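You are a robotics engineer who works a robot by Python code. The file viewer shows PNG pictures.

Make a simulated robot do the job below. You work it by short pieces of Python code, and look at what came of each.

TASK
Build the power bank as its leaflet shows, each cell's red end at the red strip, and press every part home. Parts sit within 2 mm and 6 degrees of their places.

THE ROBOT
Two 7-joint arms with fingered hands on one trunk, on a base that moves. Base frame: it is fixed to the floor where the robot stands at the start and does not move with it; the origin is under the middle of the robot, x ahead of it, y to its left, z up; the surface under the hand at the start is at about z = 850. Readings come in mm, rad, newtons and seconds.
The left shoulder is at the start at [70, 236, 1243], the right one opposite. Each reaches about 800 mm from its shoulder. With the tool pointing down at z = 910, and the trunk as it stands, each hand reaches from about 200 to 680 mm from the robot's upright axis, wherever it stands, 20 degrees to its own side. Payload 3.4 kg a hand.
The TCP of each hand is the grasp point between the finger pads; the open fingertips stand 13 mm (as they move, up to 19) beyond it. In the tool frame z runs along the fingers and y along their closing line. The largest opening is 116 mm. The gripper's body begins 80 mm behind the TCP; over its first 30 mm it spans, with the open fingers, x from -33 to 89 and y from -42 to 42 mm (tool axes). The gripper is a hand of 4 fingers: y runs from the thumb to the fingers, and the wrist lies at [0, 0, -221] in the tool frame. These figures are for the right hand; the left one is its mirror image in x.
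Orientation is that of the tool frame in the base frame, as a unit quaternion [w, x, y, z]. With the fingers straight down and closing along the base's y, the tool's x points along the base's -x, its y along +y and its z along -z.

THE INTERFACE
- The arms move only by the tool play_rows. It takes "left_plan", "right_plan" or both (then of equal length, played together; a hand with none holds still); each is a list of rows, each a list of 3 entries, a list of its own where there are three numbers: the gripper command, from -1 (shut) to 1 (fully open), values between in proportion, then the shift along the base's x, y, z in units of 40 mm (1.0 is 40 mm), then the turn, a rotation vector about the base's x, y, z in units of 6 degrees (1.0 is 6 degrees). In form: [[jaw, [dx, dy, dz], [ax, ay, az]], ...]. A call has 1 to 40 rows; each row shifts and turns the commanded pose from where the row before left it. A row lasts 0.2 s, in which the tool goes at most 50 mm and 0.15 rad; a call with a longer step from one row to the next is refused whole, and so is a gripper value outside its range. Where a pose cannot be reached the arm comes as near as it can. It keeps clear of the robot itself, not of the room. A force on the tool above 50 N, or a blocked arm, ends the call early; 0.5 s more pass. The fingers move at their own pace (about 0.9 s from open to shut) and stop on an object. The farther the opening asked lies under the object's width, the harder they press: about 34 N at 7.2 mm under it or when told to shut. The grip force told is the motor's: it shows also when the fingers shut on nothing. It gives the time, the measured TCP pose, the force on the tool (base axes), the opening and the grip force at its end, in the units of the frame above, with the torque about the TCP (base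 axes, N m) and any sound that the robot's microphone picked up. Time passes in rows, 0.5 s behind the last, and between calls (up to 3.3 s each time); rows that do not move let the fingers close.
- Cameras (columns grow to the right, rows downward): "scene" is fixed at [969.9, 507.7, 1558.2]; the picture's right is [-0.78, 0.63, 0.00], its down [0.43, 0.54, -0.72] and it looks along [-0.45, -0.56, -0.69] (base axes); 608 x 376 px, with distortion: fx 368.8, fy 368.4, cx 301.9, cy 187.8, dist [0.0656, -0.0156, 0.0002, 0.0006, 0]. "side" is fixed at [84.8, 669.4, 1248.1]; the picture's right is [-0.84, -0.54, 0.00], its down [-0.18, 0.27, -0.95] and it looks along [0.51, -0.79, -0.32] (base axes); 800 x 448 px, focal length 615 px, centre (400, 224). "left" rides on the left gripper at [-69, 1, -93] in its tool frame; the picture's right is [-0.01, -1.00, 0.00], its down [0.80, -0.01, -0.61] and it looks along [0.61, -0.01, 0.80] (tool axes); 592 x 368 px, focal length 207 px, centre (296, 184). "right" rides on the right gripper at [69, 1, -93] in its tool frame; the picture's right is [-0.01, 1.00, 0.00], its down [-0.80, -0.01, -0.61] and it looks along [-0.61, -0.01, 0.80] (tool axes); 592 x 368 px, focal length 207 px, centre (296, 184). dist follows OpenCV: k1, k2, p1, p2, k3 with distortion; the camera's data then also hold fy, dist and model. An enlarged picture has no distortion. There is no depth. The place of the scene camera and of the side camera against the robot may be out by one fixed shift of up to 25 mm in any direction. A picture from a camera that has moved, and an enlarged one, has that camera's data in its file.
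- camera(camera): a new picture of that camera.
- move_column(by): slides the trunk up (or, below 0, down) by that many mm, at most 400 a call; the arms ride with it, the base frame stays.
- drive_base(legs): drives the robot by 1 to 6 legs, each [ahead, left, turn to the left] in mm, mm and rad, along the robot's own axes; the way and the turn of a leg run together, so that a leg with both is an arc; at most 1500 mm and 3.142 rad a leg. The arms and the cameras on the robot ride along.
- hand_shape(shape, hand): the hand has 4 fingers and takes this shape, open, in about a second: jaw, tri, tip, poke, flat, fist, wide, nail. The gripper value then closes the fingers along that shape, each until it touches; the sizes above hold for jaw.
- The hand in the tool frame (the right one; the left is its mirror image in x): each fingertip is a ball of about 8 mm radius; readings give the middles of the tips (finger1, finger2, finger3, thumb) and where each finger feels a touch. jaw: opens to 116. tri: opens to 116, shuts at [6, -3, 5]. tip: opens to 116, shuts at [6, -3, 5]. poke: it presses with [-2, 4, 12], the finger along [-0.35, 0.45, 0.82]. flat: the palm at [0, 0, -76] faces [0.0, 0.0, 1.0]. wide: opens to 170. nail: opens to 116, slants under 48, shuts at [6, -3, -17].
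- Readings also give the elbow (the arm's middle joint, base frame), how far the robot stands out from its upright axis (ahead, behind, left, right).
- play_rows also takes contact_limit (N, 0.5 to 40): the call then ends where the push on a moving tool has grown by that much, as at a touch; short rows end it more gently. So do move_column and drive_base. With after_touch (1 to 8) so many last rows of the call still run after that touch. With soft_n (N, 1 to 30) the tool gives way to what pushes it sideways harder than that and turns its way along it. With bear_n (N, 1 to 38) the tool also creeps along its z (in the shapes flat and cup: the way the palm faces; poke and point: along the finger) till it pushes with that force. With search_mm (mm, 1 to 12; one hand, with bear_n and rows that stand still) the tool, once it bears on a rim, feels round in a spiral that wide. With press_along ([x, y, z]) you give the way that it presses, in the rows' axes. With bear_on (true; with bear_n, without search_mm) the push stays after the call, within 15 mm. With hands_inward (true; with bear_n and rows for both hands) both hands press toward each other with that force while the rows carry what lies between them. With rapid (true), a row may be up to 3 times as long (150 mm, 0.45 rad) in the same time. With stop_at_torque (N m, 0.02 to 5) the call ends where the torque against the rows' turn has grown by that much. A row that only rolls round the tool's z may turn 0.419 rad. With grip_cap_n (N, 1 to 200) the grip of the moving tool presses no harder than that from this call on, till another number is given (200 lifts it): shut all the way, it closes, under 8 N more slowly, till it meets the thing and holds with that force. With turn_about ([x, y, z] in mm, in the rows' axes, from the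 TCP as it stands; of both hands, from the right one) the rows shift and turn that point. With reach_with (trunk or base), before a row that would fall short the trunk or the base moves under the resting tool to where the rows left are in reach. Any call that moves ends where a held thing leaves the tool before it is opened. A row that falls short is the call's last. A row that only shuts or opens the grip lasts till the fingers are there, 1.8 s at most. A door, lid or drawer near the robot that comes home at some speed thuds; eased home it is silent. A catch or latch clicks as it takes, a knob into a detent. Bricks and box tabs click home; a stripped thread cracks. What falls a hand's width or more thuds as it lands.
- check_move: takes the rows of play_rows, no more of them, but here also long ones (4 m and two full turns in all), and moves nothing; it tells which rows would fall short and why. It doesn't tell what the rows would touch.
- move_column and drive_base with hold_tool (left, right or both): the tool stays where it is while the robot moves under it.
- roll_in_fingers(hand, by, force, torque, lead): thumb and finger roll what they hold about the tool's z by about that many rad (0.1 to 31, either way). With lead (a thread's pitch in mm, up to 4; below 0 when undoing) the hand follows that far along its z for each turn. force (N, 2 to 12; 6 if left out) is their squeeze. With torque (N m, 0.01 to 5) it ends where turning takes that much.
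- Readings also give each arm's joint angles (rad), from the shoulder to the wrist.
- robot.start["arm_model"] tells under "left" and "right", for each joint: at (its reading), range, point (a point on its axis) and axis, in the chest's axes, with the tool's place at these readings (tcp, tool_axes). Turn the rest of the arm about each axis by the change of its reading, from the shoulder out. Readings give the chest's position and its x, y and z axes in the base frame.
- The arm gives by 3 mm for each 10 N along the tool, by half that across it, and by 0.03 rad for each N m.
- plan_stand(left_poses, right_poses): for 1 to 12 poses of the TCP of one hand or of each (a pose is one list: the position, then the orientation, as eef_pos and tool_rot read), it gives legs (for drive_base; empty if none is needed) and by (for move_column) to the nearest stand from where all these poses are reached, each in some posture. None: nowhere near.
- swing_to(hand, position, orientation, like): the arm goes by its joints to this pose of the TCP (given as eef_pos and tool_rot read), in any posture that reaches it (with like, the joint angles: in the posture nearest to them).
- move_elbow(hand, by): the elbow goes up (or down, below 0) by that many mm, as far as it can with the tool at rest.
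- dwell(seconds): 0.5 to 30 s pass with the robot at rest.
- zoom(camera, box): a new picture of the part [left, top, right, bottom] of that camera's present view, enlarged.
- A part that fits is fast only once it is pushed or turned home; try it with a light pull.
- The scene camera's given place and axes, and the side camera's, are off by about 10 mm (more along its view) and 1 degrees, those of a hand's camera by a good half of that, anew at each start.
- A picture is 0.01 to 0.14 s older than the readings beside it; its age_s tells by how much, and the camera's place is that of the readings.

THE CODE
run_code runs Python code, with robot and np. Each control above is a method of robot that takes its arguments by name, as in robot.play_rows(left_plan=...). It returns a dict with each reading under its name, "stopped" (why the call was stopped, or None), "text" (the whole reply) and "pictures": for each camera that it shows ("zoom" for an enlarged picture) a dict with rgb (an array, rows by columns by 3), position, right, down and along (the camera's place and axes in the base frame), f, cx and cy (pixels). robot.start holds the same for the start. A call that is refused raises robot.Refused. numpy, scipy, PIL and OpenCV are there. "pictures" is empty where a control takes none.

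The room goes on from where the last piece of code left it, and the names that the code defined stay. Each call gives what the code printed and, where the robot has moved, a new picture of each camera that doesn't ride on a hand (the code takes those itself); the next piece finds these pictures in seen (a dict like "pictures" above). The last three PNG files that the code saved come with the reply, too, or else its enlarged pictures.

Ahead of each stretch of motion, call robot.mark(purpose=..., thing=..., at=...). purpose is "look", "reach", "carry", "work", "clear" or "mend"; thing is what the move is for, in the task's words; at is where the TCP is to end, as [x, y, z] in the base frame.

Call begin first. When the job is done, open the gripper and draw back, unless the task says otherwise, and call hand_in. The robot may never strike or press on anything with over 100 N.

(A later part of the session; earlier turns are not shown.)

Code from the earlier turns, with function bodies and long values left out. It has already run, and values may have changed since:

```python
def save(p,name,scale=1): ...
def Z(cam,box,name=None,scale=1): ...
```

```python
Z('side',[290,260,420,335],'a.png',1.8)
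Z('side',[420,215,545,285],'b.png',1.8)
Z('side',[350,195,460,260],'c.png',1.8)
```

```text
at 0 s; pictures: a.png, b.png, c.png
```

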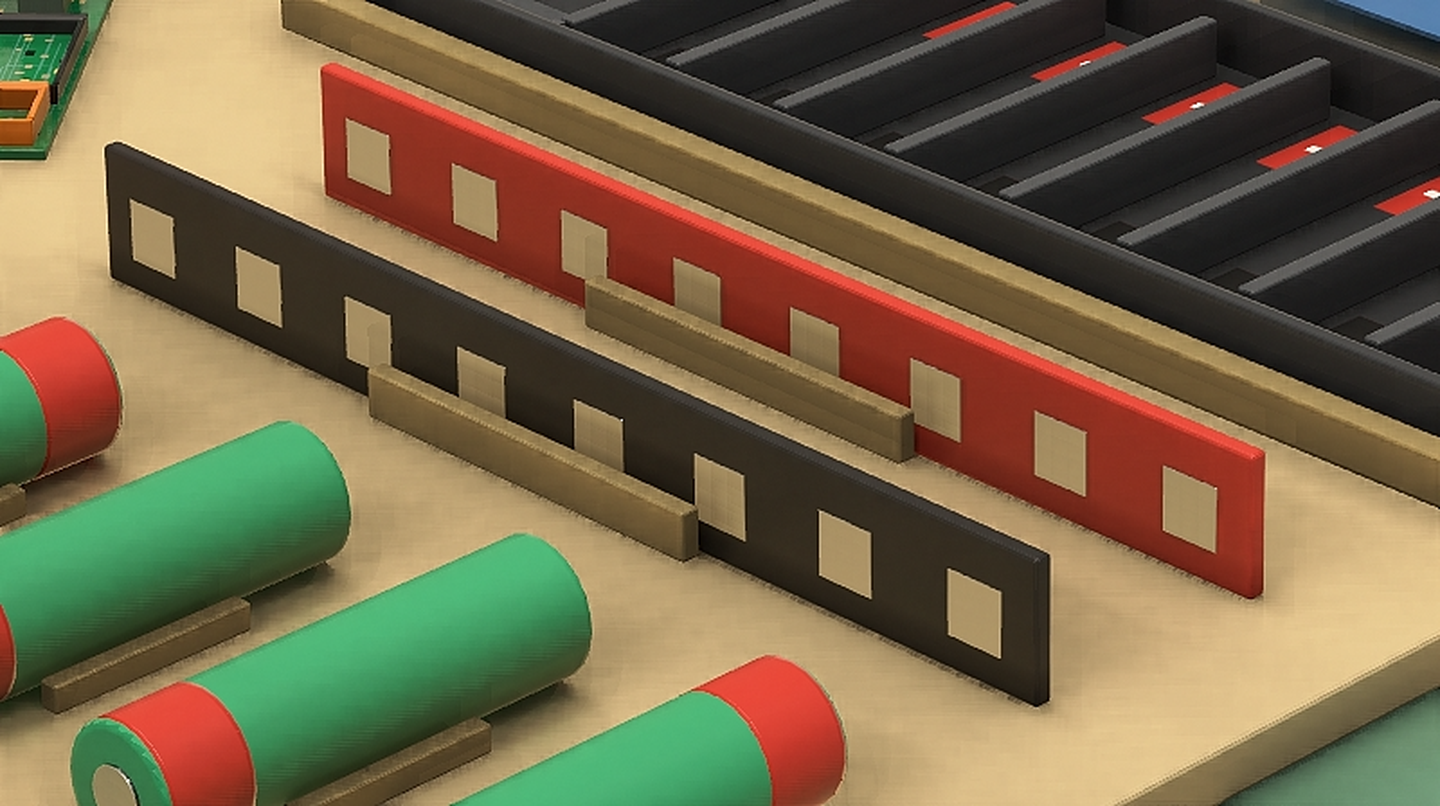

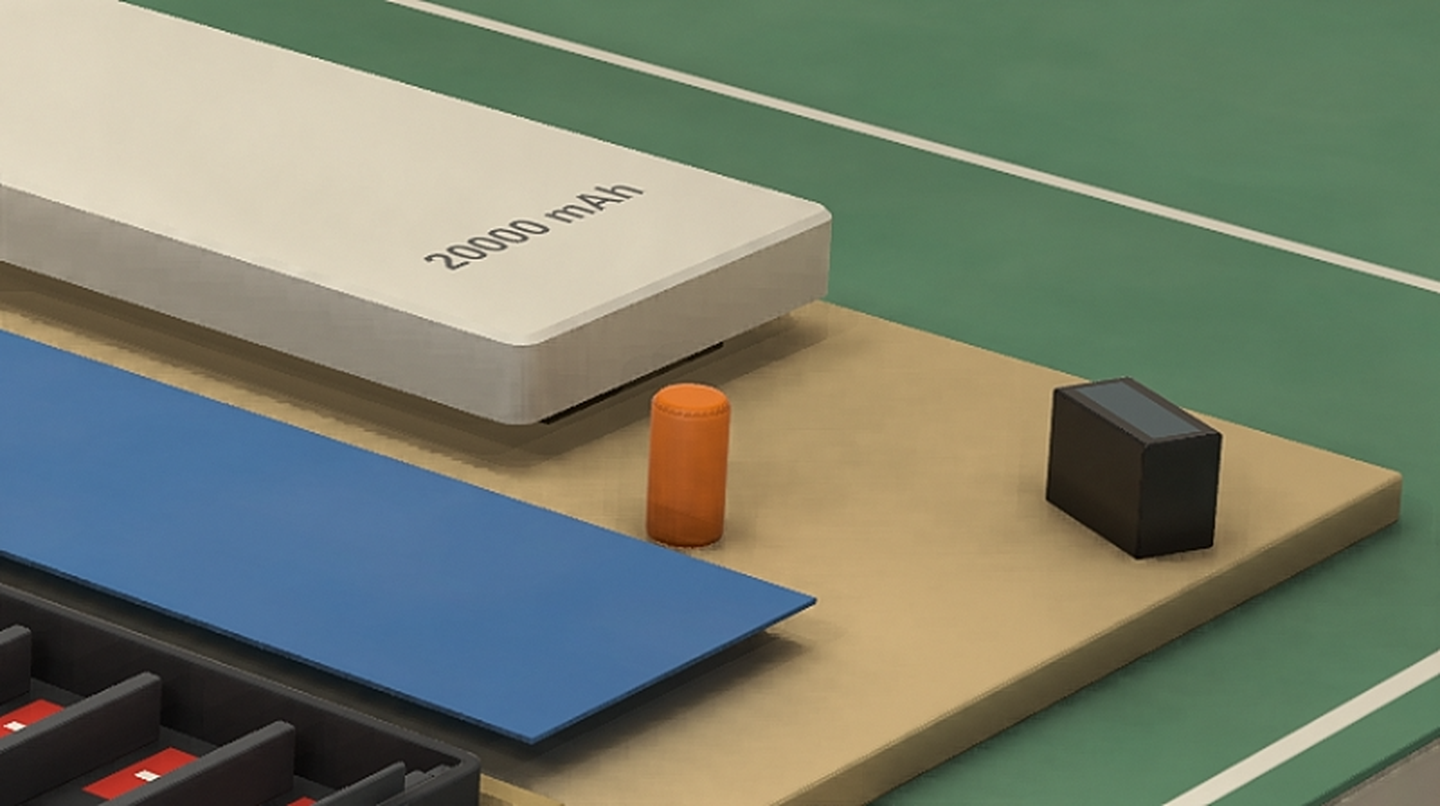

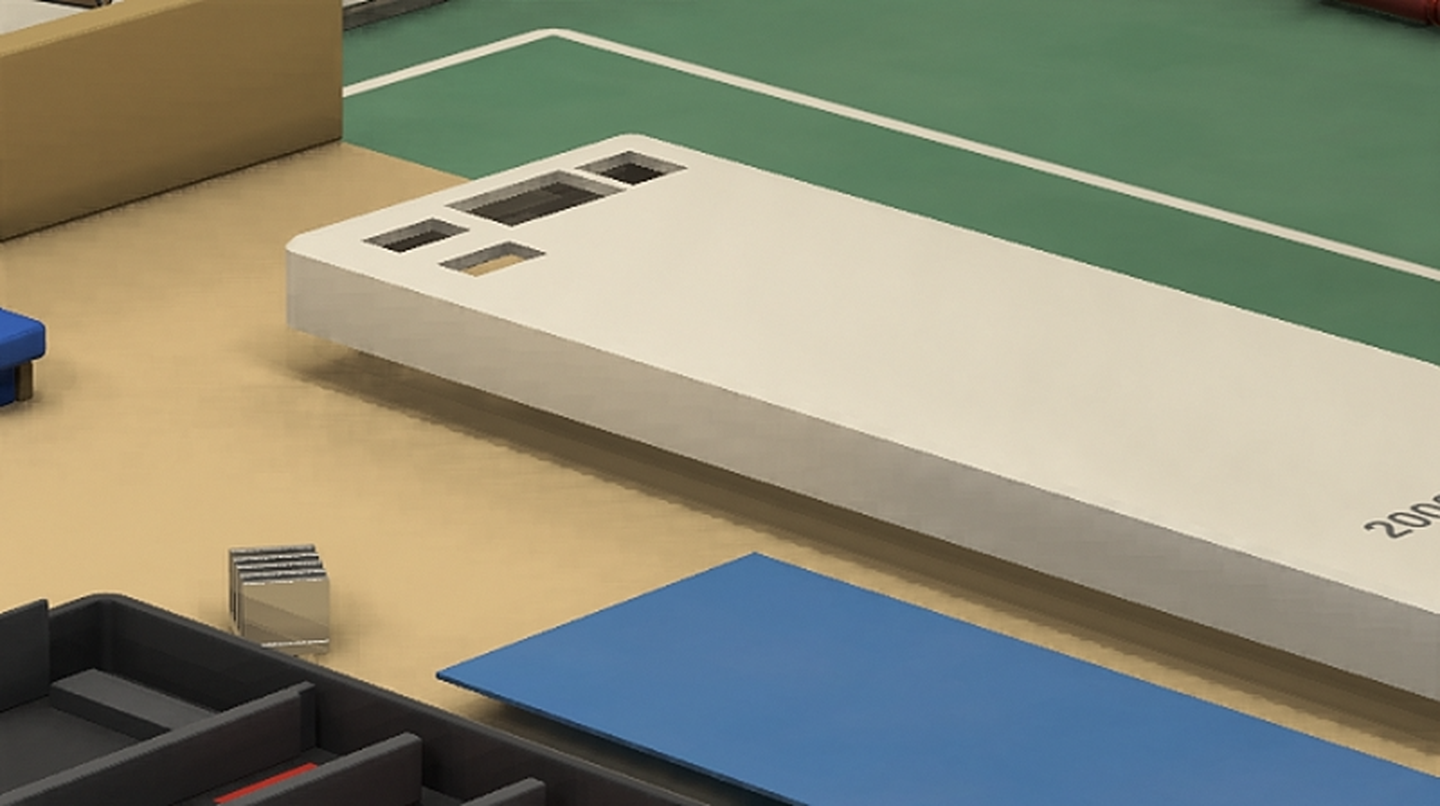

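```python
import time, pickle
from scipy.spatial.transform import Rotation as Rot
np.set_printoptions(precision=2,suppress=True,linewidth=160)
for h in ['left','right']:
    print(h)
    m=robot.start['arm_model'][h]
    print(m)
t=time.time(); p=Z('side',[300,230,433.33,304.67]); print(time.time()-t,p['rgb'].shape,p['f'],p['cx'],p['cy'])
p=Z('scene',[200,200,301.33,262.67]); print(p['rgb'].shape,{k:v for k,v in p.items() if k!='rgb'})
p=Z('right',[300,100,398.67,161.33]); print(p['rgb'].shape,{k:v for k,v in p.items() if k!='rgb'})
p=Z('right',[300,100,350,130]); print(p['rgb'].shape,{k:v for k,v in p.items() if k!='rgb'})
r=robot.camera(camera='right'); print(r.keys()); print(r['text'])
```

```text
left
{'at': [1.4748, 0.53651, -1.1685, 1.42017, -1.71356, 1.90433, -0.72815], 'range': [[-1.15192, 2.96706], [-0.40143, 2.56563], [-2.56563, 2.56563], [0.03491, 2.51327], [-2.86234, 2.86234], [-2.00713, 2.00713], [-3.00197, 3.00197]], 'point': [[66.7, 169.3, 0.3], [66.7, 236.2, 0.2], [136.9, 278.1, -6.3], [315.2, 353.3, -11.7], [398.2, 302.7, 16.5], [527.7, 157.2, 84.7], [527.9, 157.2, 29.7]], 'axis': [[0.0, -1.0, 0.0001], [0.0932, 0.0001, 0.9956], [-0.8557, -0.5112, 0.0801], [0.1135, -0.3365, -0.9348], [-0.6274, 0.7052, -0.3301], [0.7464, 0.6655, 0.0032], [-0.0043, 0.0001, 1.0]], 'slides': [False, False, False, False, False, False, False], 'tcp': [528.7, 157.2, -136.7], 'tool_axes': [[-1.0, 0.0, -0.0043], [0.0, 1.0, -0.0001], [0.0043, -0.0001, -1.0]]}
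right
{'at': [-0.2145, 2.55691, 0.60441, 2.05687, -0.62605, 1.30079, 2.34869], 'range': [[-1.15192, 2.96706], [-0.40143, 2.56563], [-2.56563, 2.56563], [0.03491, 2.51327], [-2.86234, 2.86234], [-2.00713, 2.00713], [-3.00197, 3.00197]], 'point': [[66.7, -169.1, 0.3], [66.7, -236.0, 0.3], [81.1, -281.3, 67.2], [139.6, -373.3, 227.1], [222.4, -315.2, 224.1], [364.4, -175.5, 169.8], [364.6, -175.5, 114.8]], 'axis': [[0.0, -1.0, 0.0001], [-0.9777, 0.0, 0.2102], [0.1753, -0.5519, 0.8153], [-0.4602, 0.6862, 0.5634], [0.6877, 0.6768, -0.2627], [-0.7019, 0.7122, -0.0024], [0.0046, 0.0012, -1.0]], 'slides': [False, False, False, False, False, False, False], 'tcp': [365.4, -175.3, -51.6], 'tool_axes': [[-1.0, -0.0002, -0.0046], [-0.0002, 1.0, 0.0011], [0.0046, 0.0012, -1.0]]}
1.2152879238128662 (448, 800, 3) 3691.0 600.0 -36.0
(378, 608, 3) {'position': array([ 969.9,  507.7, 1558.2]), 'right': array([-0.78,  0.63,  0.  ]), 'down': array([ 0.43,  0.54, -0.72]), 'along': array([-0.45, -0.56, -0.69]), 'f': 2222.0, 'cx': 611.5, 'cy': -73.2, 'age_s': 0.089}
(368, 592, 3) {'position': array([ 301.8, -174.1, 1283.2]), 'right': array([0.01, 1.  , 0.  ]), 'down': array([ 0.8 , -0.01,  0.61]), 'along': array([ 0.61, -0.  , -0.8 ]), 'f': 1240.9, 'cx': -24.0, 'cy': 504.0, 'age_s': 0.114}
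(368, 592, 3) {'position': array([ 301.8, -174.1, 1283.2]), 'right': array([0.01, 1.  , 0.  ]), 'down': array([ 0.8 , -0.01,  0.61]), 'along': array([ 0.61, -0.  , -0.8 ]), 'f': 2449.6, 'cx': -47.4, 'cy': 1001.0, 'age_s': 0.114}
dict_keys(['stopped', 'text', 'taken', 'pictures'])
taken
at 0 s; pictures: 021_zoom.png, 022_zoom.png, 023_zoom.png
```

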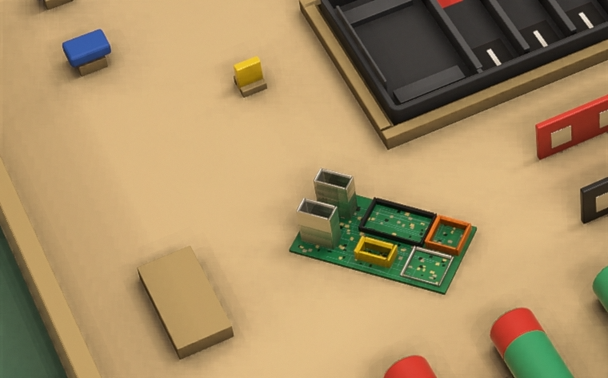

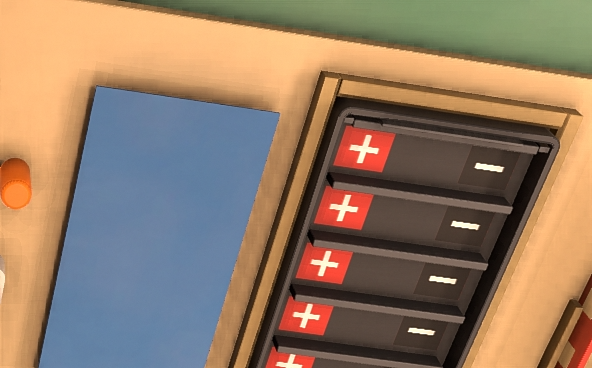

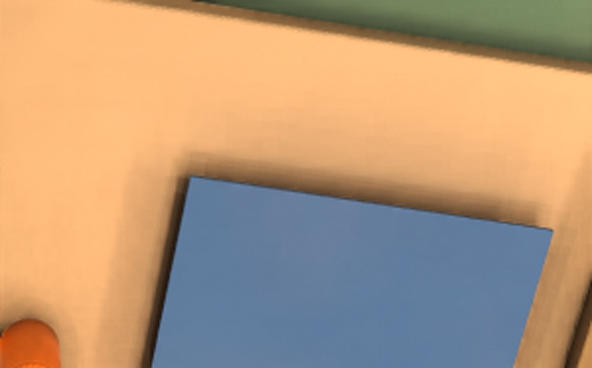

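```python
lib = r'''
import numpy as np, cv2, pickle, os
from PIL import Image, ImageDraw
from scipy.spatial.transform import Rotation as Rot
from scipy.optimize import least_squares
from scipy.ndimage import map_coordinates, gaussian_filter
BASE={'side':(615.2,400,224,800,448),'scene':(368.8,301.9,187.8,608,376),'left':(206.9,296,184,592,368),'right':(206.9,296,184,592,368)}
def qR(q):
    return Rot.from_quat([q[1],q[2],q[3],q[0]]).as_matrix()
def orth(R):
    u,s,vt=np.linalg.svd(R); return u@vt
CORR={k:np.zeros(6) for k in BASE}   # correction in camera frame: rotvec, shift
class View:
    def __init__(s,cam):
        s.cam=cam; f,cx,cy,w,h=BASE[cam]
        s.F=6*f; s.CX=6*cx; s.CY=6*cy; s.W=6*w; s.H=6*h
        s.img=np.zeros((s.H,s.W,3),np.uint8); s.extra=np.zeros(6); s.poses=[]
    def add(s,p,keep=True):
        rgb=np.asarray(p['rgb']).astype(np.uint8); k=s.F/p['f']
        # edge coords: U=k*(u-cx)+CX
        M=np.array([[k,0,k*(0.5-p['cx'])+s.CX-0.5],[0,k,k*(0.5-p['cy'])+s.CY-0.5]])
        w=cv2.warpAffine(rgb,M,(s.W,s.H),flags=cv2.INTER_CUBIC,borderMode=cv2.BORDER_REPLICATE)
        m=np.zeros(rgb.shape[:2],np.uint8); m[1:-1,1:-1]=1
        m=cv2.warpAffine(m,M,(s.W,s.H),flags=cv2.INTER_NEAREST)>0
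        s.img[m]=w[m]
        s.p0=np.array(p['position'],float); s.R0=orth(np.array([p['right'],p['down'],p['along']],float).T)
        s.poses.append((s.p0,s.R0))
    def pose(s,corr=None,extra=None):
        c=(CORR[s.cam] if corr is None else corr)+(s.extra if extra is None else extra)
        return s.p0+s.R0@c[3:], s.R0@Rot.from_rotvec(c[:3]).as_matrix()
    def proj(s,P,corr=None,extra=None):
        p,R=s.pose(corr,extra); Q=(np.asarray(P,float)-p)@R
        return np.stack([s.F*Q[...,0]/Q[...,2]+s.CX,s.F*Q[...,1]/Q[...,2]+s.CY],-1)
    def ray(s,uv):
        p,R=s.pose(); uv=np.asarray(uv,float)
        d=np.stack([(uv[...,0]-s.CX)/s.F,(uv[...,1]-s.CY)/s.F,np.ones(uv.shape[:-1])],-1)@R.T
        return p,d/np.linalg.norm(d,axis=-1,keepdims=True)
    def onz(s,uv,z):
        p,d=s.ray(uv); return p+d*((z-p[2])/d[...,2])[...,None]
    def sample(s,uv,img=None):
        img=s.img if img is None else img
        return cv2.remap(img,(uv[...,0]-0.5).astype(np.float32),(uv[...,1]-0.5).astype(np.float32),cv2.INTER_CUBIC)
def tri(obs):
    A=np.zeros((3,3)); b=np.zeros(3)
    for v,uv in obs:
        p,d=v.ray(uv); M=np.eye(3)-np.outer(d,d); A+=M; b+=M@p
    P=np.linalg.solve(A,b)
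    return P,[np.round(v.proj(P)-np.array(uv),1) for v,uv in obs]
def crop(v,box,name=None,size=1100,segs=None,pts=None,gamma=1.0,ticks=True):
    x0,y0,x1,y1=box; k=size/max(x1-x0,(y1-y0)*1.25)
    W=int((x1-x0)*k); H=int((y1-y0)*k)
    uu,vv=np.meshgrid(x0+(np.arange(W)+.5)/k,y0+(np.arange(H)+.5)/k)
    src=v.img if k>0.7 else cv2.GaussianBlur(v.img,(0,0),0.4/k)
    a=v.sample(np.stack([uu,vv],-1),src)
    if gamma!=1: a=(255*(a/255.)**gamma).astype(np.uint8)
    a=np.ascontiguousarray(a)
    T=lambda q:(int(round(((q[0]-x0)*k-.5)*16)),int(round(((q[1]-y0)*k-.5)*16)))
    if segs is not None:
        for sg in segs:
            q=v.proj(np.array(sg[:2],float)); col=sg[2] if len(sg)>2 else (0,255,255)
            if np.abs(q).max()<2e4: cv2.line(a,T(q[0]),T(q[1]),col,1,cv2.LINE_AA,4)
    if pts is not None:
        for q in pts:
            q=v.proj(q) if len(q)==3 else q
            cv2.circle(a,T(q),48,(255,0,255),1,cv2.LINE_AA,4)
    if ticks:
        st=[t for t in (10,20,50,100,200,500) if t*k>=70][0]
        for u in range(int(np.ceil(x0/st))*st,int(x1),st):
            X=int((u-x0)*k); cv2.line(a,(X,0),(X,8),(255,255,0),1); cv2.putText(a,str(u),(X+2,20),0,0.4,(255,255,0),1,cv2.LINE_AA)
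        for u in range(int(np.ceil(y0/st))*st,int(y1),st):
            X=int((u-y0)*k); cv2.line(a,(0,X),(8,X),(255,255,0),1); cv2.putText(a,str(u),(10,X+4),0,0.4,(255,255,0),1,cv2.LINE_AA)
    if name: Image.fromarray(a).save(name)
    return a
'''
open('lib.py','w').write(lib); exec(lib)
def grab(cam,box=None,base=True):
    """box in native px"""
    v=View(cam); f,cx,cy,w,h=BASE[cam]
    if base:
        v.add(robot.zoom(camera=cam,box=[0,0,w,h])['pictures']['zoom'])
    if box is not None:
        tw,th=w//6,h//6
        x0,y0,x1,y1=[int(round(b)) for b in box]
        x0=max(0,x0);y0=max(0,y0);x1=min(w,x1);y1=min(h,y1)
        nx=max(1,int(np.ceil((x1-x0-2)/(tw-2)))); ny=max(1,int(np.ceil((y1-y0-2)/(th-2))))
        xs=np.linspace(x0,x1-tw,nx) if nx>1 else [(x0+x1-tw)/2]
        ys=np.linspace(y0,y1-th,ny) if ny>1 else [(y0+y1-th)/2]
        for X in xs:
            for Y in ys:
                X=int(np.clip(round(X),0,w-tw));Y=int(np.clip(round(Y),0,h-th))
                v.add(robot.zoom(camera=cam,box=[X,Y,X+tw,Y+th])['pictures']['zoom'])
    return v
V={}
t=time.time()
V['side0']=grab('side',[150,185,550,380])
V['scene0']=grab('scene',[165,130,400,322])
V['right0']=grab('right',[245,85,490,245])
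V['left0']=grab('left',[245,0,592,165])
print(time.time()-t)
for k,v in V.items(): print(k,np.ptp([p for p,R in v.poses],axis=0),v.p0,v.R0)
crop(V['scene0'],[990,780,2400,1930],'a.png',1400)
crop(V['left0'],[1450,0,3552,1000],'b.png',1400)
crop(V['right0'],[1470,500,2940,1470],'c.png',1400)
```

```text
118.69182300567627
side0 [0. 0. 0.] [  84.8  669.4 1248.1] [[-0.84 -0.18  0.51]
 [-0.54  0.27 -0.79]
 [-0.   -0.95 -0.32]]
scene0 [0. 0. 0.] [ 969.9  507.7 1558.2] [[-0.78  0.43 -0.45]
 [ 0.63  0.54 -0.56]
 [ 0.   -0.72 -0.69]]
right0 [0. 0. 0.] [ 301.8 -174.1 1283.2] [[ 0.01  0.79  0.61]
 [ 1.   -0.01 -0.  ]
 [ 0.    0.61 -0.8 ]]
left0 [0. 0. 0.] [ 604.6  157.3 1195.5] [[ 0.01 -0.79 -0.61]
 [-1.   -0.01 -0.01]
 [ 0.    0.61 -0.79]]
at 0 s; pictures: a.png, b.png, c.png
```

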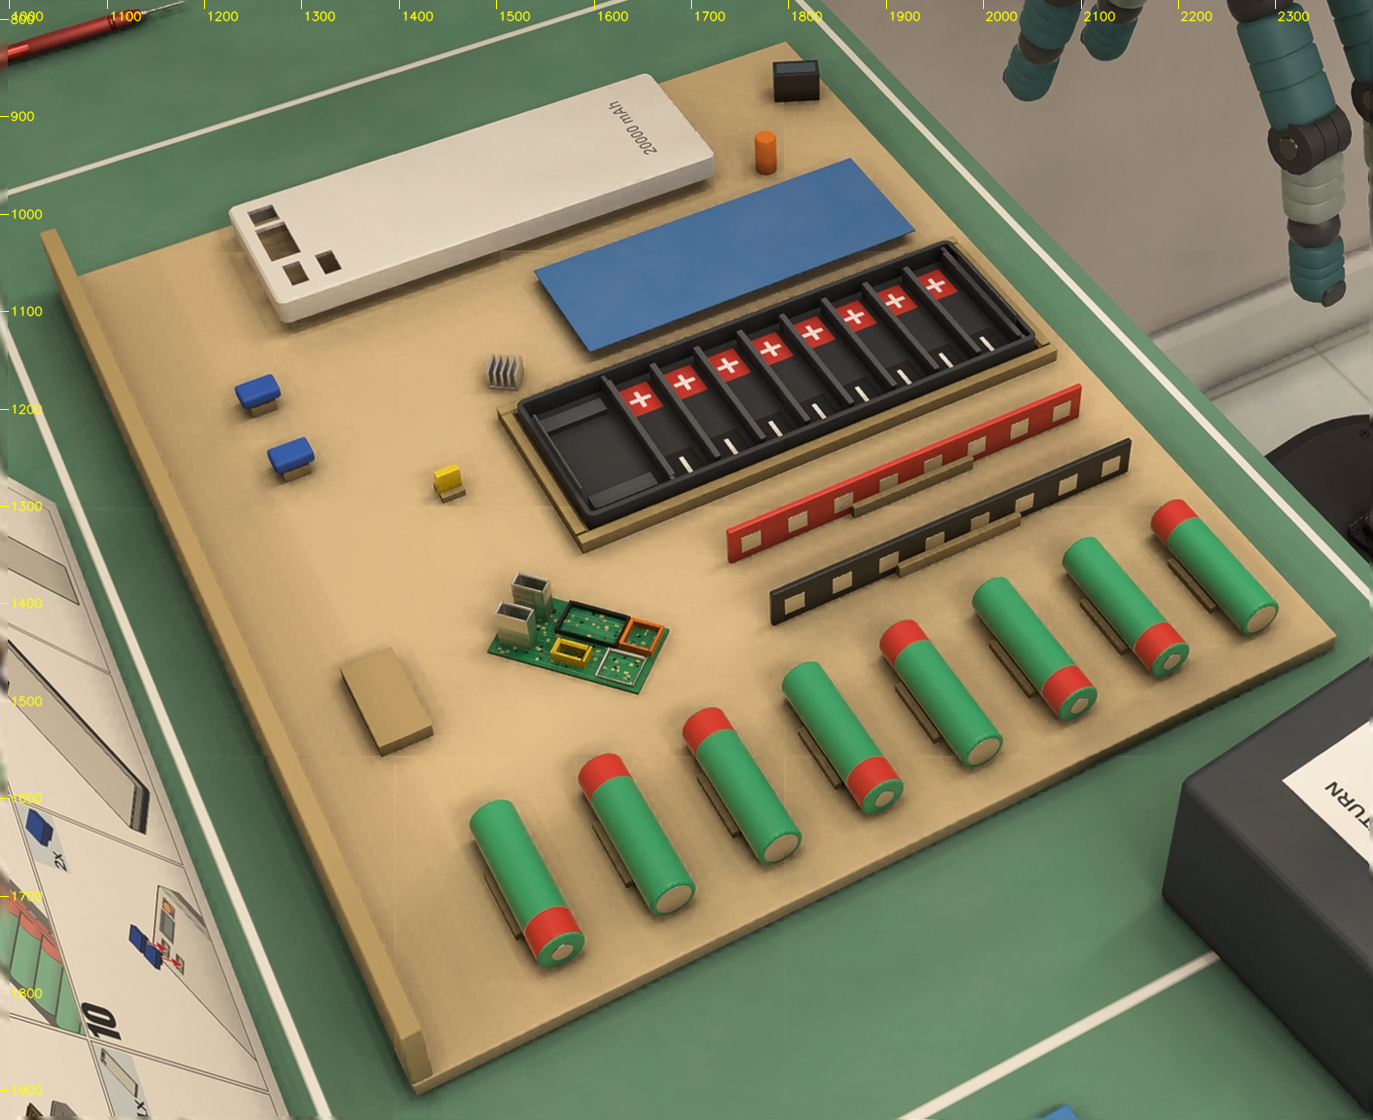

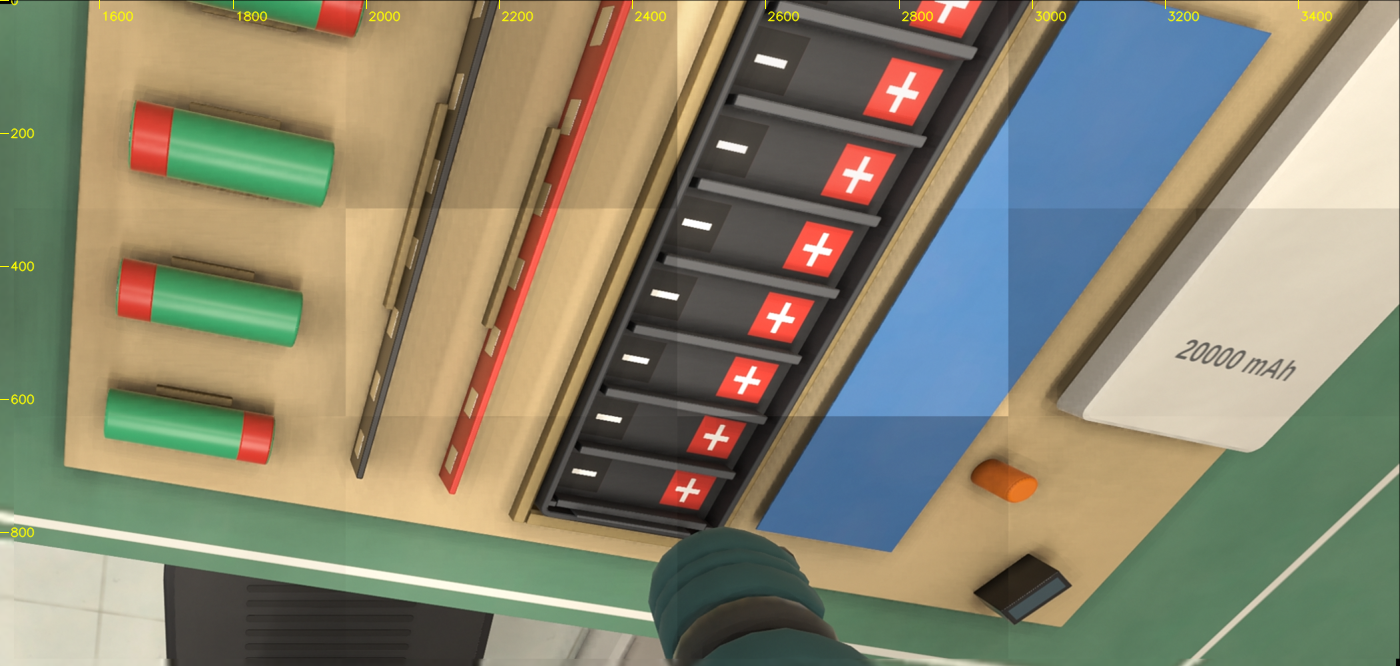

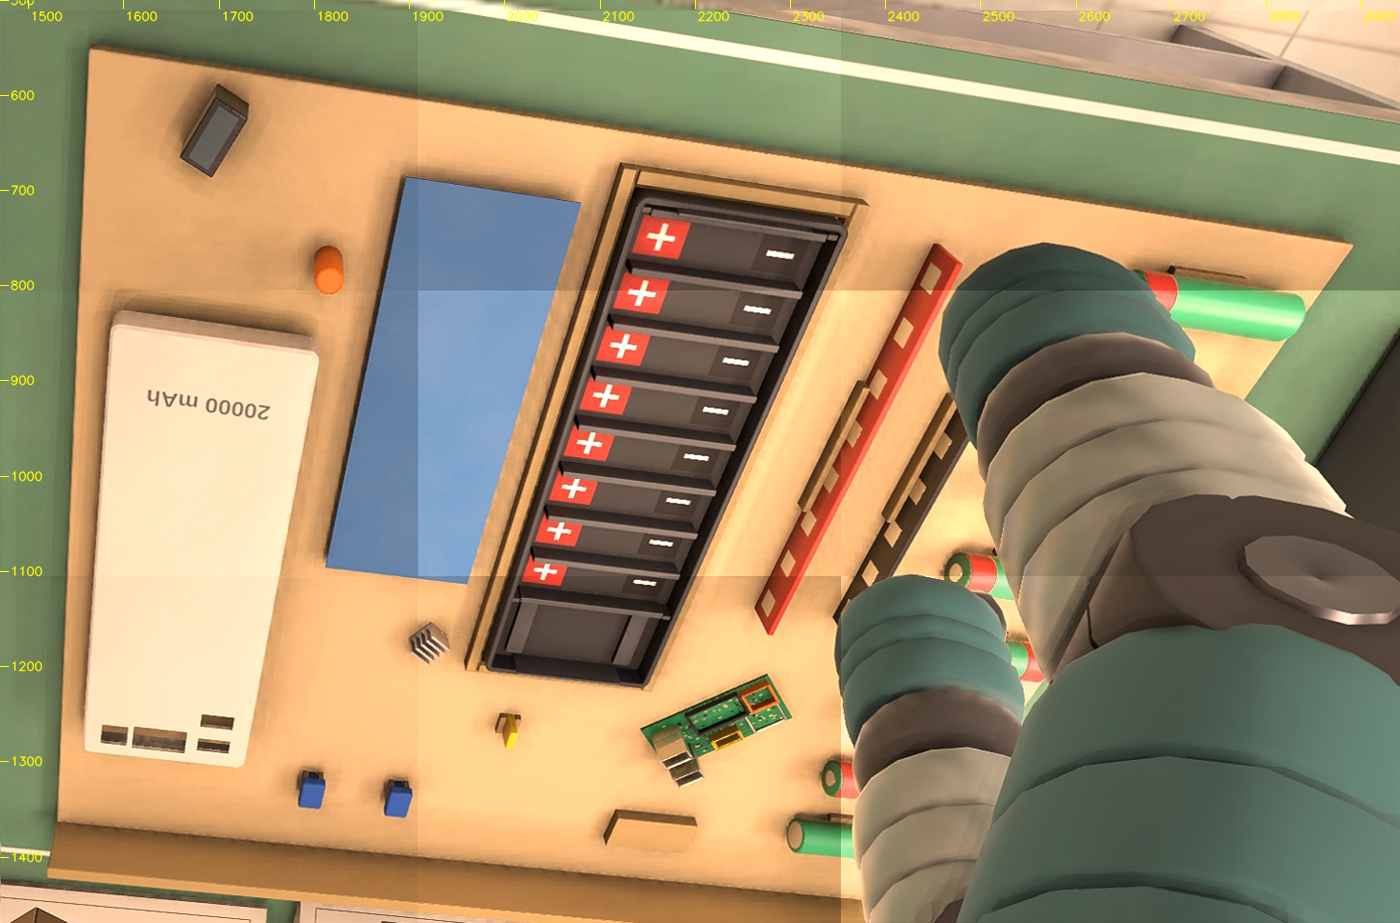

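```python
crop(V['side0'],[900,1110,3300,2280],'a.png',1600)
def D(box,size,xy):
    x0,y0,x1,y1=box; k=size/max(x1-x0,(y1-y0)*1.25)
    return np.array([x0,y0])+np.array(xy,float)/k
def blob(v,uv,r=16,mode='white'):
    u0,v0=[int(round(a)) for a in uv]
    for it in range(3):
        a=v.img[v0-r:v0+r,u0-r:u0+r].astype(float)
        g=a.min(2) if mode=='white' else a[...,1]
        lo=np.percentile(g,30); hi=np.percentile(g,98)
        m=g>(lo+hi)/2
        n,lab=cv2.connectedComponents(m.astype(np.uint8))
        yy,xx=np.mgrid[-r:r,-r:r]
        best=max(range(1,n),key=lambda i:((lab==i)*np.exp(-(xx**2+yy**2)/(2*(r/2.5)**2))).sum())
        mm=cv2.dilate((lab==best).astype(np.uint8),np.ones((3,3),np.uint8))>0
        w=np.clip((g-lo)/(hi-lo)*2-0.5,0,1)*mm
        c=np.array([u0+(w*(xx+.5)).sum()/w.sum(),v0+(w*(yy+.5)).sum()/w.sum()])
        u0,v0=[int(round(a)) for a in c]
    return c
OBS={}
def ob(name,vk,uv): OBS.setdefault(name,{})[vk]=np.array(uv,float)
bs=([990,780,2400,1930],1400); bl=([1450,0,3552,1000],1400); br=([1470,500,2940,1470],1400)
for i,xy in enumerate([(936,285),(895,301),(854,316),(812,332),(770,348),(728,365),(684,382),(641,399)]): ob('p%d'%i,'scene0',blob(V['scene0'],D(*bs,xy),18))
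for i,xy in enumerate([(687,490),(716,437),(747,380),(781,317),(817,249),(858,174),(902,91)]): ob('p%d'%i,'left0',blob(V['left0'],D(*bl,xy),40))
for i,xy in enumerate([(661,237),(642,293),(623,346),(606,396),(589,443),(574,488),(559,531),(545,571)]): ob('p%d'%i,'right0',blob(V['right0'],D(*br,xy),20))
for i,xy in enumerate([(584,472),(609,418),(636,359),(665,295),(697,224),(732,147),(770,62)]): ob('m%d'%i,'left0',blob(V['left0'],D(*bl,xy),34))
for i,xy in enumerate([(780,255),(757,310),(735,361),(715,411),(696,457),(678,501),(661,543),(644,582)]): ob('m%d'%i,'right0',blob(V['right0'],D(*br,xy),20))
for k in ['p0','p3','p6','m0','m6']:
    print(k,tri([(V[a],b) for a,b in OBS[k].items()]))
```

```text
p0 (array([466.37, -37.74, 871.2 ]), [array([-25.4,  20.4]), array([-5.3, 56.6]), array([11.1,  5.2])])
p3 (array([531.18, -47.58, 872.96]), [array([-24.,  19.]), array([-7.7, 66.7]), array([11.7,  7.9])])
p6 (array([595.51, -57.31, 874.8 ]), [array([-22.5,  17.4]), array([-11.8,  81.9]), array([12.6,  9.2])])
m0 (array([480.81,   6.11, 856.27]), [array([-13.1,  10.9]), array([-9.6,  8.6])])
m6 (array([613.43, -14.67, 858.73]), [array([-20.7,  19. ]), array([-6.2,  7.9])])
at 0 s; pictures: a.png
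```

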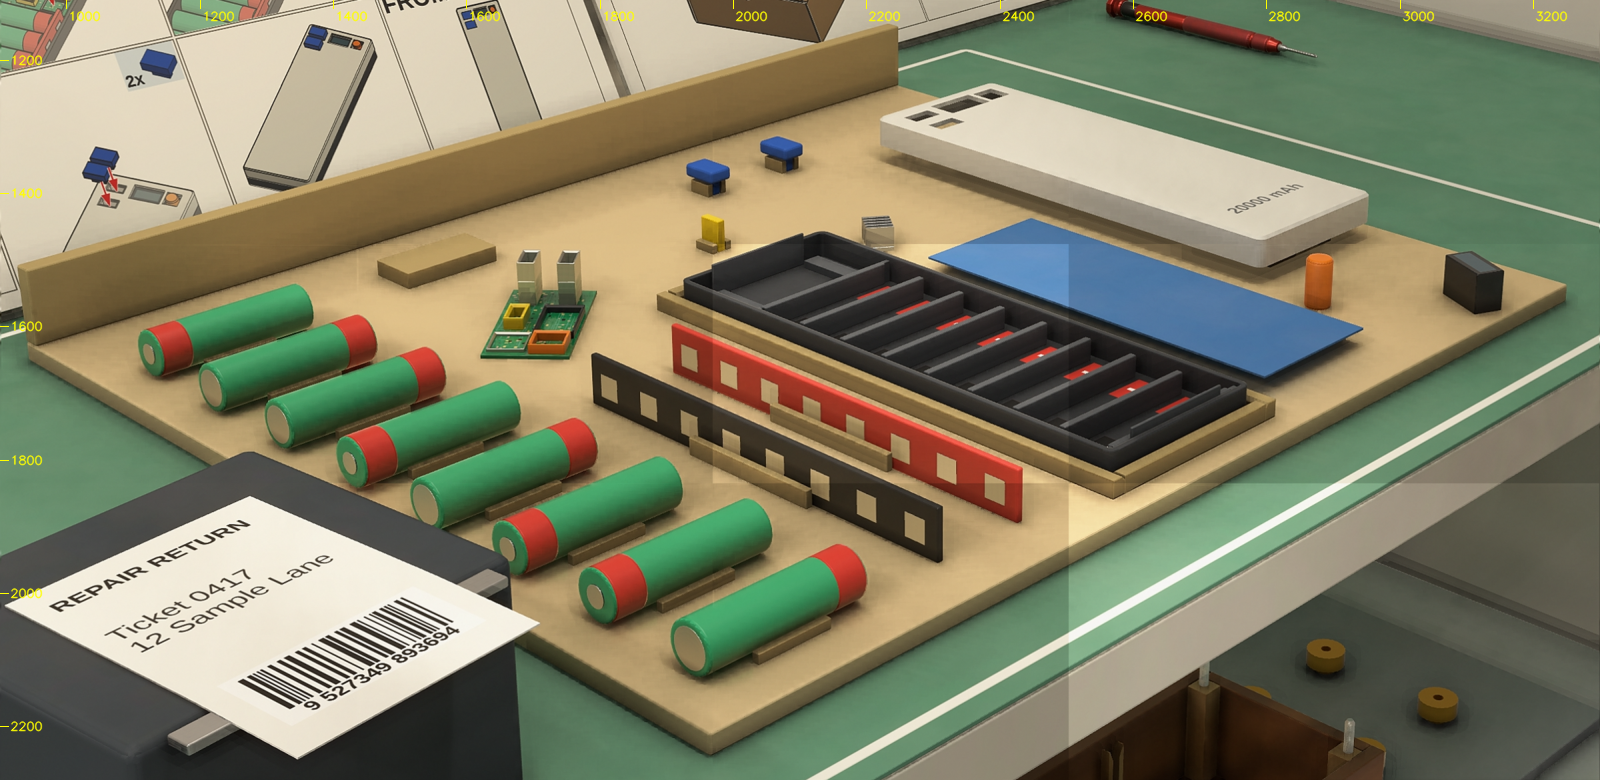

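```python
bd=([900,1110,3300,2280],1600)
BX={'scene0':bs,'side0':bd,'left0':bl,'right0':br}
def obs4(name,sc=None,sd=None,l=None,r=None):
    for k,xy in zip(['scene0','side0','left0','right0'],[sc,sd,l,r]):
        if xy is not None: ob(name,k,D(*BX[k],xy))
obs4('padA',(915,231),(1265,377),(755,528),(581,203))
obs4('padB',(850,158),(1363,328),(891,552),(405,177))
obs4('padC',(535,271),(1030,218),(1271,33),(326,567))
obs4('padD',(590,351),(929,257),None,(467,584))
obs4('trNR',(787,42),(1566,287),(1061,626),(90,48))
obs4('trNL',(1336,635),(712,739),(65,465),(1353,245))
obs4('trFL',(416,1085),(28,346))
obs4('but',(765,137),(1320,259),(1022,488),(329,280))
obs4('pcb1',(638,692),(481,355),None,(792,716))
obs4('pcb2',(670,631),(570,357),None,(768,675))
obs4('pcb3',None,(597,291),None,(641,730))
obs4('pcb4',(487,651),(511,291))
for n,sc,sd in [('r7',(751,541),(689,358)),('r6',(797,521),(729,378)),('r1',(1020,429),(946,469)),('r0',(1062,410),(994,490)),('b7',(794,602),(609,388)),('b6',(842,583),(648,408)),('b1',(1068,484),(866,507)),('b0',(1110,465),(914,530))]:
    obs4(n,sc,sd)
def BA(verbose=True):
    names=[n for n in OBS if len(OBS[n])>1]
    cams=list(BASE)
    P0=np.array([tri([(V[a],b) for a,b in OBS[n].items()])[0] for n in names])
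    x0=np.r_[np.concatenate([CORR[c] for c in cams]),P0.ravel()]
    def res(x):
        C={c:x[6*i:6*i+6] for i,c in enumerate(cams)}; P=x[24:].reshape(-1,3); r=[]
        for n,p in zip(names,P):
            for vk,uv in OBS[n].items(): r.append((V[vk].proj(p,C[V[vk].cam])-uv)/1.0)
        for c in cams:
            s=(0.012,12) if c in('side','scene') else (0.006,3.5)
            r.append(C[c][:3]/s[0]); r.append(C[c][3:]/s[1])
        return np.concatenate(r)
    o=least_squares(res,x0,x_scale='jac',loss='soft_l1',f_scale=2)
    for i,c in enumerate(cams): CORR[c]=o.x[6*i:6*i+6].copy()
    PT=dict(zip(names,o.x[24:].reshape(-1,3)))
    if verbose:
        for c in cams: print(c,np.degrees(CORR[c][:3]),CORR[c][3:])
        for n in names: print(n,PT[n],{vk:np.round(V[vk].proj(PT[n])-uv,1).tolist() for vk,uv in OBS[n].items()})
    return PT
PT=BA()
```

```text
side [-0.28 -0.33 -0.23] [-2.1   6.77 -3.24]
scene [-0.43 -1.39  0.22] [ 6.21  8.7  -7.13]
left [-0.52 -0.11  0.1 ] [1.09 3.13 0.36]
right [-0.23 -0.13  0.25] [-0.37  1.39  2.3 ]
p0 [472.25 -40.31 863.35] {'scene0': [-0.0, -0.6], 'left0': [-0.2, -0.3], 'right0': [-0.0, -0.1]}
p1 [494.09 -43.86 863.58] {'scene0': [-0.0, -0.6], 'left0': [-0.2, -0.3], 'right0': [0.0, -0.2]}
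p2 [515.86 -47.42 863.68] {'scene0': [0.1, -0.5], 'left0': [-0.2, -0.2], 'right0': [-0.1, -0.0]}
p3 [537.63 -50.98 863.82] {'scene0': [0.1, -0.4], 'left0': [-0.2, -0.2], 'right0': [-0.2, 0.0]}
p4 [559.42 -54.52 864.01] {'scene0': [-0.0, -0.4], 'left0': [-0.2, -0.1], 'right0': [-0.2, 0.1]}
p5 [581.23 -58.05 864.24] {'scene0': [-0.1, -0.4], 'left0': [-0.1, -0.2], 'right0': [-0.0, -0.2]}
p6 [603.02 -61.59 864.4 ] {'scene0': [-0.0, -0.3], 'left0': [-0.1, -0.1], 'right0': [0.1, -0.3]}
p7 [624.94 -65.07 864.58] {'scene0': [-0.1, -0.1], 'right0': [0.1, -0.1]}
m0 [479.5    4.72 863.61] {'left0': [0.1, -0.1], 'right0': [0.1, -0.1]}
m1 [501.31   1.23 863.79] {'left0': [0.0, -0.0], 'right0': [0.0, -0.0]}
m2 [523.08  -2.35 863.96] {'left0': [0.0, -0.0], 'right0': [0.0, -0.0]}
m3 [544.88  -5.9  864.13] {'left0': [-0.1, 0.0], 'right0': [-0.1, 0.1]}
m4 [566.69  -9.38 864.3 ] {'left0': [-0.0, 0.0], 'right0': [-0.1, 0.1]}
m5 [588.48 -12.91 864.49] {'left0': [-0.0, 0.0], 'right0': [-0.0, 0.0]}
m6 [610.28 -16.46 864.62] {'left0': [-0.0, 0.0], 'right0': [-0.1, 0.1]}
padA [457.46 -72.54 867.67] {'scene0': [0.5, -1.0], 'side0': [-1.1, 1.4], 'left0': [1.1, 0.8], 'right0': [0.1, 0.0]}
padB [ 447.26 -135.42  867.52] {'scene0': [0.4, -0.4], 'side0': [0.4, 0.4], 'left0': [0.7, -0.6], 'right0': [0.8, -0.1]}
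padC [ 617.82 -162.77  869.03] {'scene0': [-0.5, 0.4], 'side0': [0.1, -0.2], 'left0': [-0.1, 0.2], 'right0': [0.1, 0.0]}
padD [ 627.62 -100.51  869.36] {'scene0': [0.4, 0.4], 'side0': [-0.3, -0.5], 'right0': [-0.5, -0.6]}
trNR [ 405.54 -242.93  857.85] {'scene0': [-1.0, 0.8], 'side0': [0.7, -1.0], 'left0': [-0.8, -0.2], 'right0': [-0.0, 0.2]}
trNL [480.05 217.9  860.53] {'scene0': [-0.1, 0.4], 'side0': [-0.1, -0.2], 'left0': [0.1, 0.1], 'right0': [-0.0, -0.2]}
trFL [871.07 154.33 863.12] {'scene0': [-0.1, -0.3], 'side0': [-0.2, 0.2]}
but [ 480.   -162.6   879.93] {'scene0': [-0.0, 1.0], 'side0': [-0.6, 0.8], 'left0': [0.6, 1.7], 'right0': [-0.1, 0.5]}
pcb1 [717.78  66.92 864.45] {'scene0': [0.1, -0.4], 'side0': [0.2, 0.7], 'right0': [0.0, 1.7]}
pcb2 [689.61  48.77 863.85] {'scene0': [-0.3, -2.3], 'side0': [-0.8, 0.6], 'right0': [-0.1, -0.3]}
pcb3 [725.19  -5.99 864.26] {'side0': [-0.1, -0.1], 'right0': [-0.1, -0.3]}
pcb4 [754.2   12.85 864.27] {'scene0': [0.2, 1.6], 'side0': [0.6, -0.7]}
r7 [639.68  37.73 871.75] {'scene0': [-0.0, -0.0], 'side0': [-0.0, 0.0]}
r6 [617.86  40.96 870.47] {'scene0': [0.2, 1.7], 'side0': [0.5, -0.6]}
r1 [509.05  59.51 870.97] {'scene0': [-0.1, -0.5], 'side0': [-0.2, 0.2]}
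r0 [487.29  62.99 870.79] {'scene0': [0.1, 0.7], 'side0': [0.2, -0.3]}
b7 [645.77  74.88 872.19] {'scene0': [0.0, 0.1], 'side0': [0.0, -0.0]}
b6 [624.    78.76 871.39] {'scene0': [-0.0, -0.1], 'side0': [-0.0, 0.0]}
b1 [515.1   96.66 871.04] {'scene0': [0.0, 0.3], 'side0': [0.1, -0.1]}
b0 [493.56  99.97 870.46] {'scene0': [0.2, 1.2], 'side0': [0.4, -0.4]}
at 0 s; pictures: none, as the robot has not moved
```

```python
crop(V['left0'],[1200,600,2800,1500],'a.png',1000,gamma=0.7)
crop(V['right0'],[1000,0,3552,900],'b.png',1200,gamma=0.8)
crop(V['side0'],[1500,1200,4800,2688],'c.png',1100,gamma=0.7)
def quat(R):
    q=Rot.from_matrix(R).as_quat(); return [float(q[3]),float(q[0]),float(q[1]),float(q[2])]
R00=np.diag([-1.,1,-1])
def Ryaw(deg): return Rot.from_euler('z',deg,degrees=True).as_matrix()@R00
def pose(p,yaw): return [float(a) for a in p]+quat(Ryaw(yaw))
for name,kw in [('R all',dict(right_poses=[pose([830,110,880],81),pose([830,110,880],-99),pose([500,170,880],81),pose([480,-20,880],81),pose([480,-20,880],-99),pose([440,-210,880],-9),pose([790,-130,880],-9)])),
                ('L cells',dict(left_poses=[pose([830,110,880],81),pose([830,110,880],-99),pose([500,170,880],81),pose([480,-20,880],81),pose([480,-20,880],-99)])),
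                ('both',dict(left_poses=[pose([830,110,880],81),pose([830,110,880],-99),pose([500,170,880],81),pose([480,-20,880],81),pose([480,-20,880],-99)],right_poses=[pose([440,-210,880],-9),pose([790,-130,880],-9),pose([720,10,880],-9)]))]:
    try: print(name,robot.plan_stand(**kw)['text'])
    except Exception as e: print(name,e)
```

```text
R all legs: [[225.0, 225.0, 0.0], [0.0, 0.0, 0.524]]
by: 100.0
L cells legs: [[225.0, 300.0, 0.0], [0.0, 0.0, -1.047]]
by: 0.0
both legs: None
by: None
at 0 s; pictures: scene, side, a.png, b.png, c.png
```

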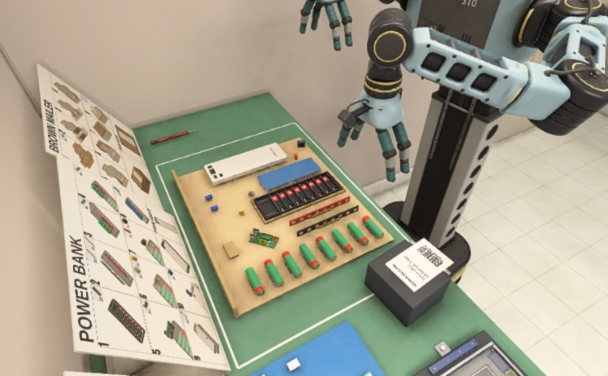

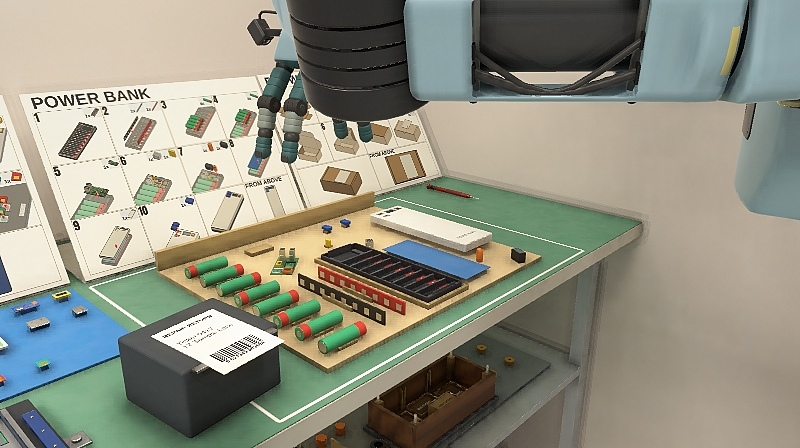

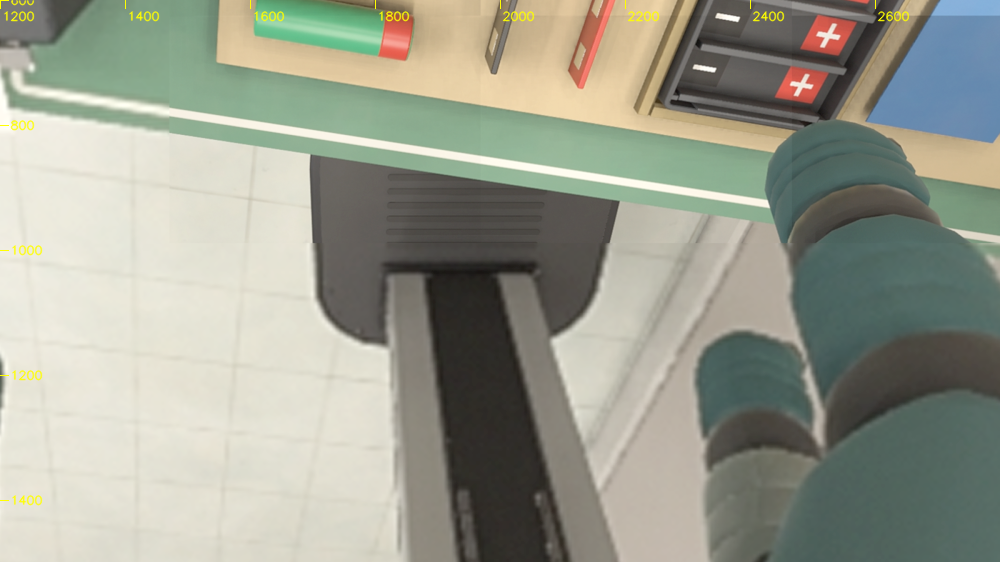

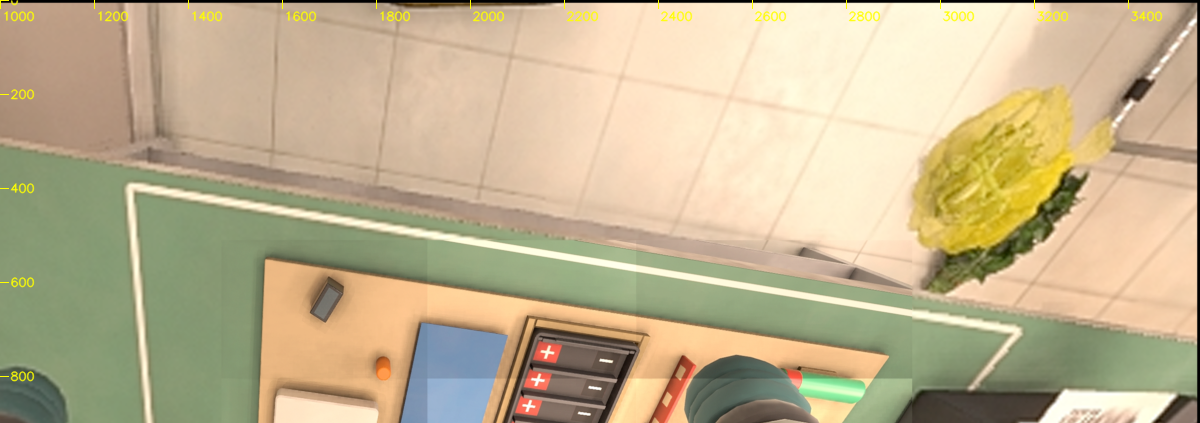

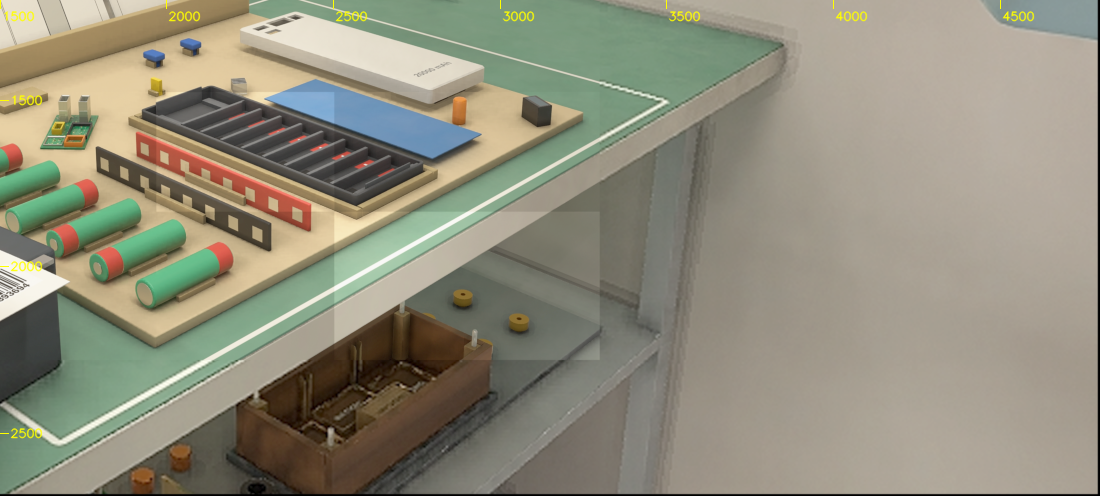

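```python
v=grab('right',[190,0,500,110]); V['right0b']=v
box=[1100,0,3000,700]
crop(v,box,'a.png',1500,gamma=1.3)
v2=grab('scene',[370,170,490,290],base=True); V['scene0b']=v2
crop(v2,[2100,600,3100,1800],'b.png',1000,gamma=0.6)
```

```text
at 0 s; pictures: a.png, b.png
```

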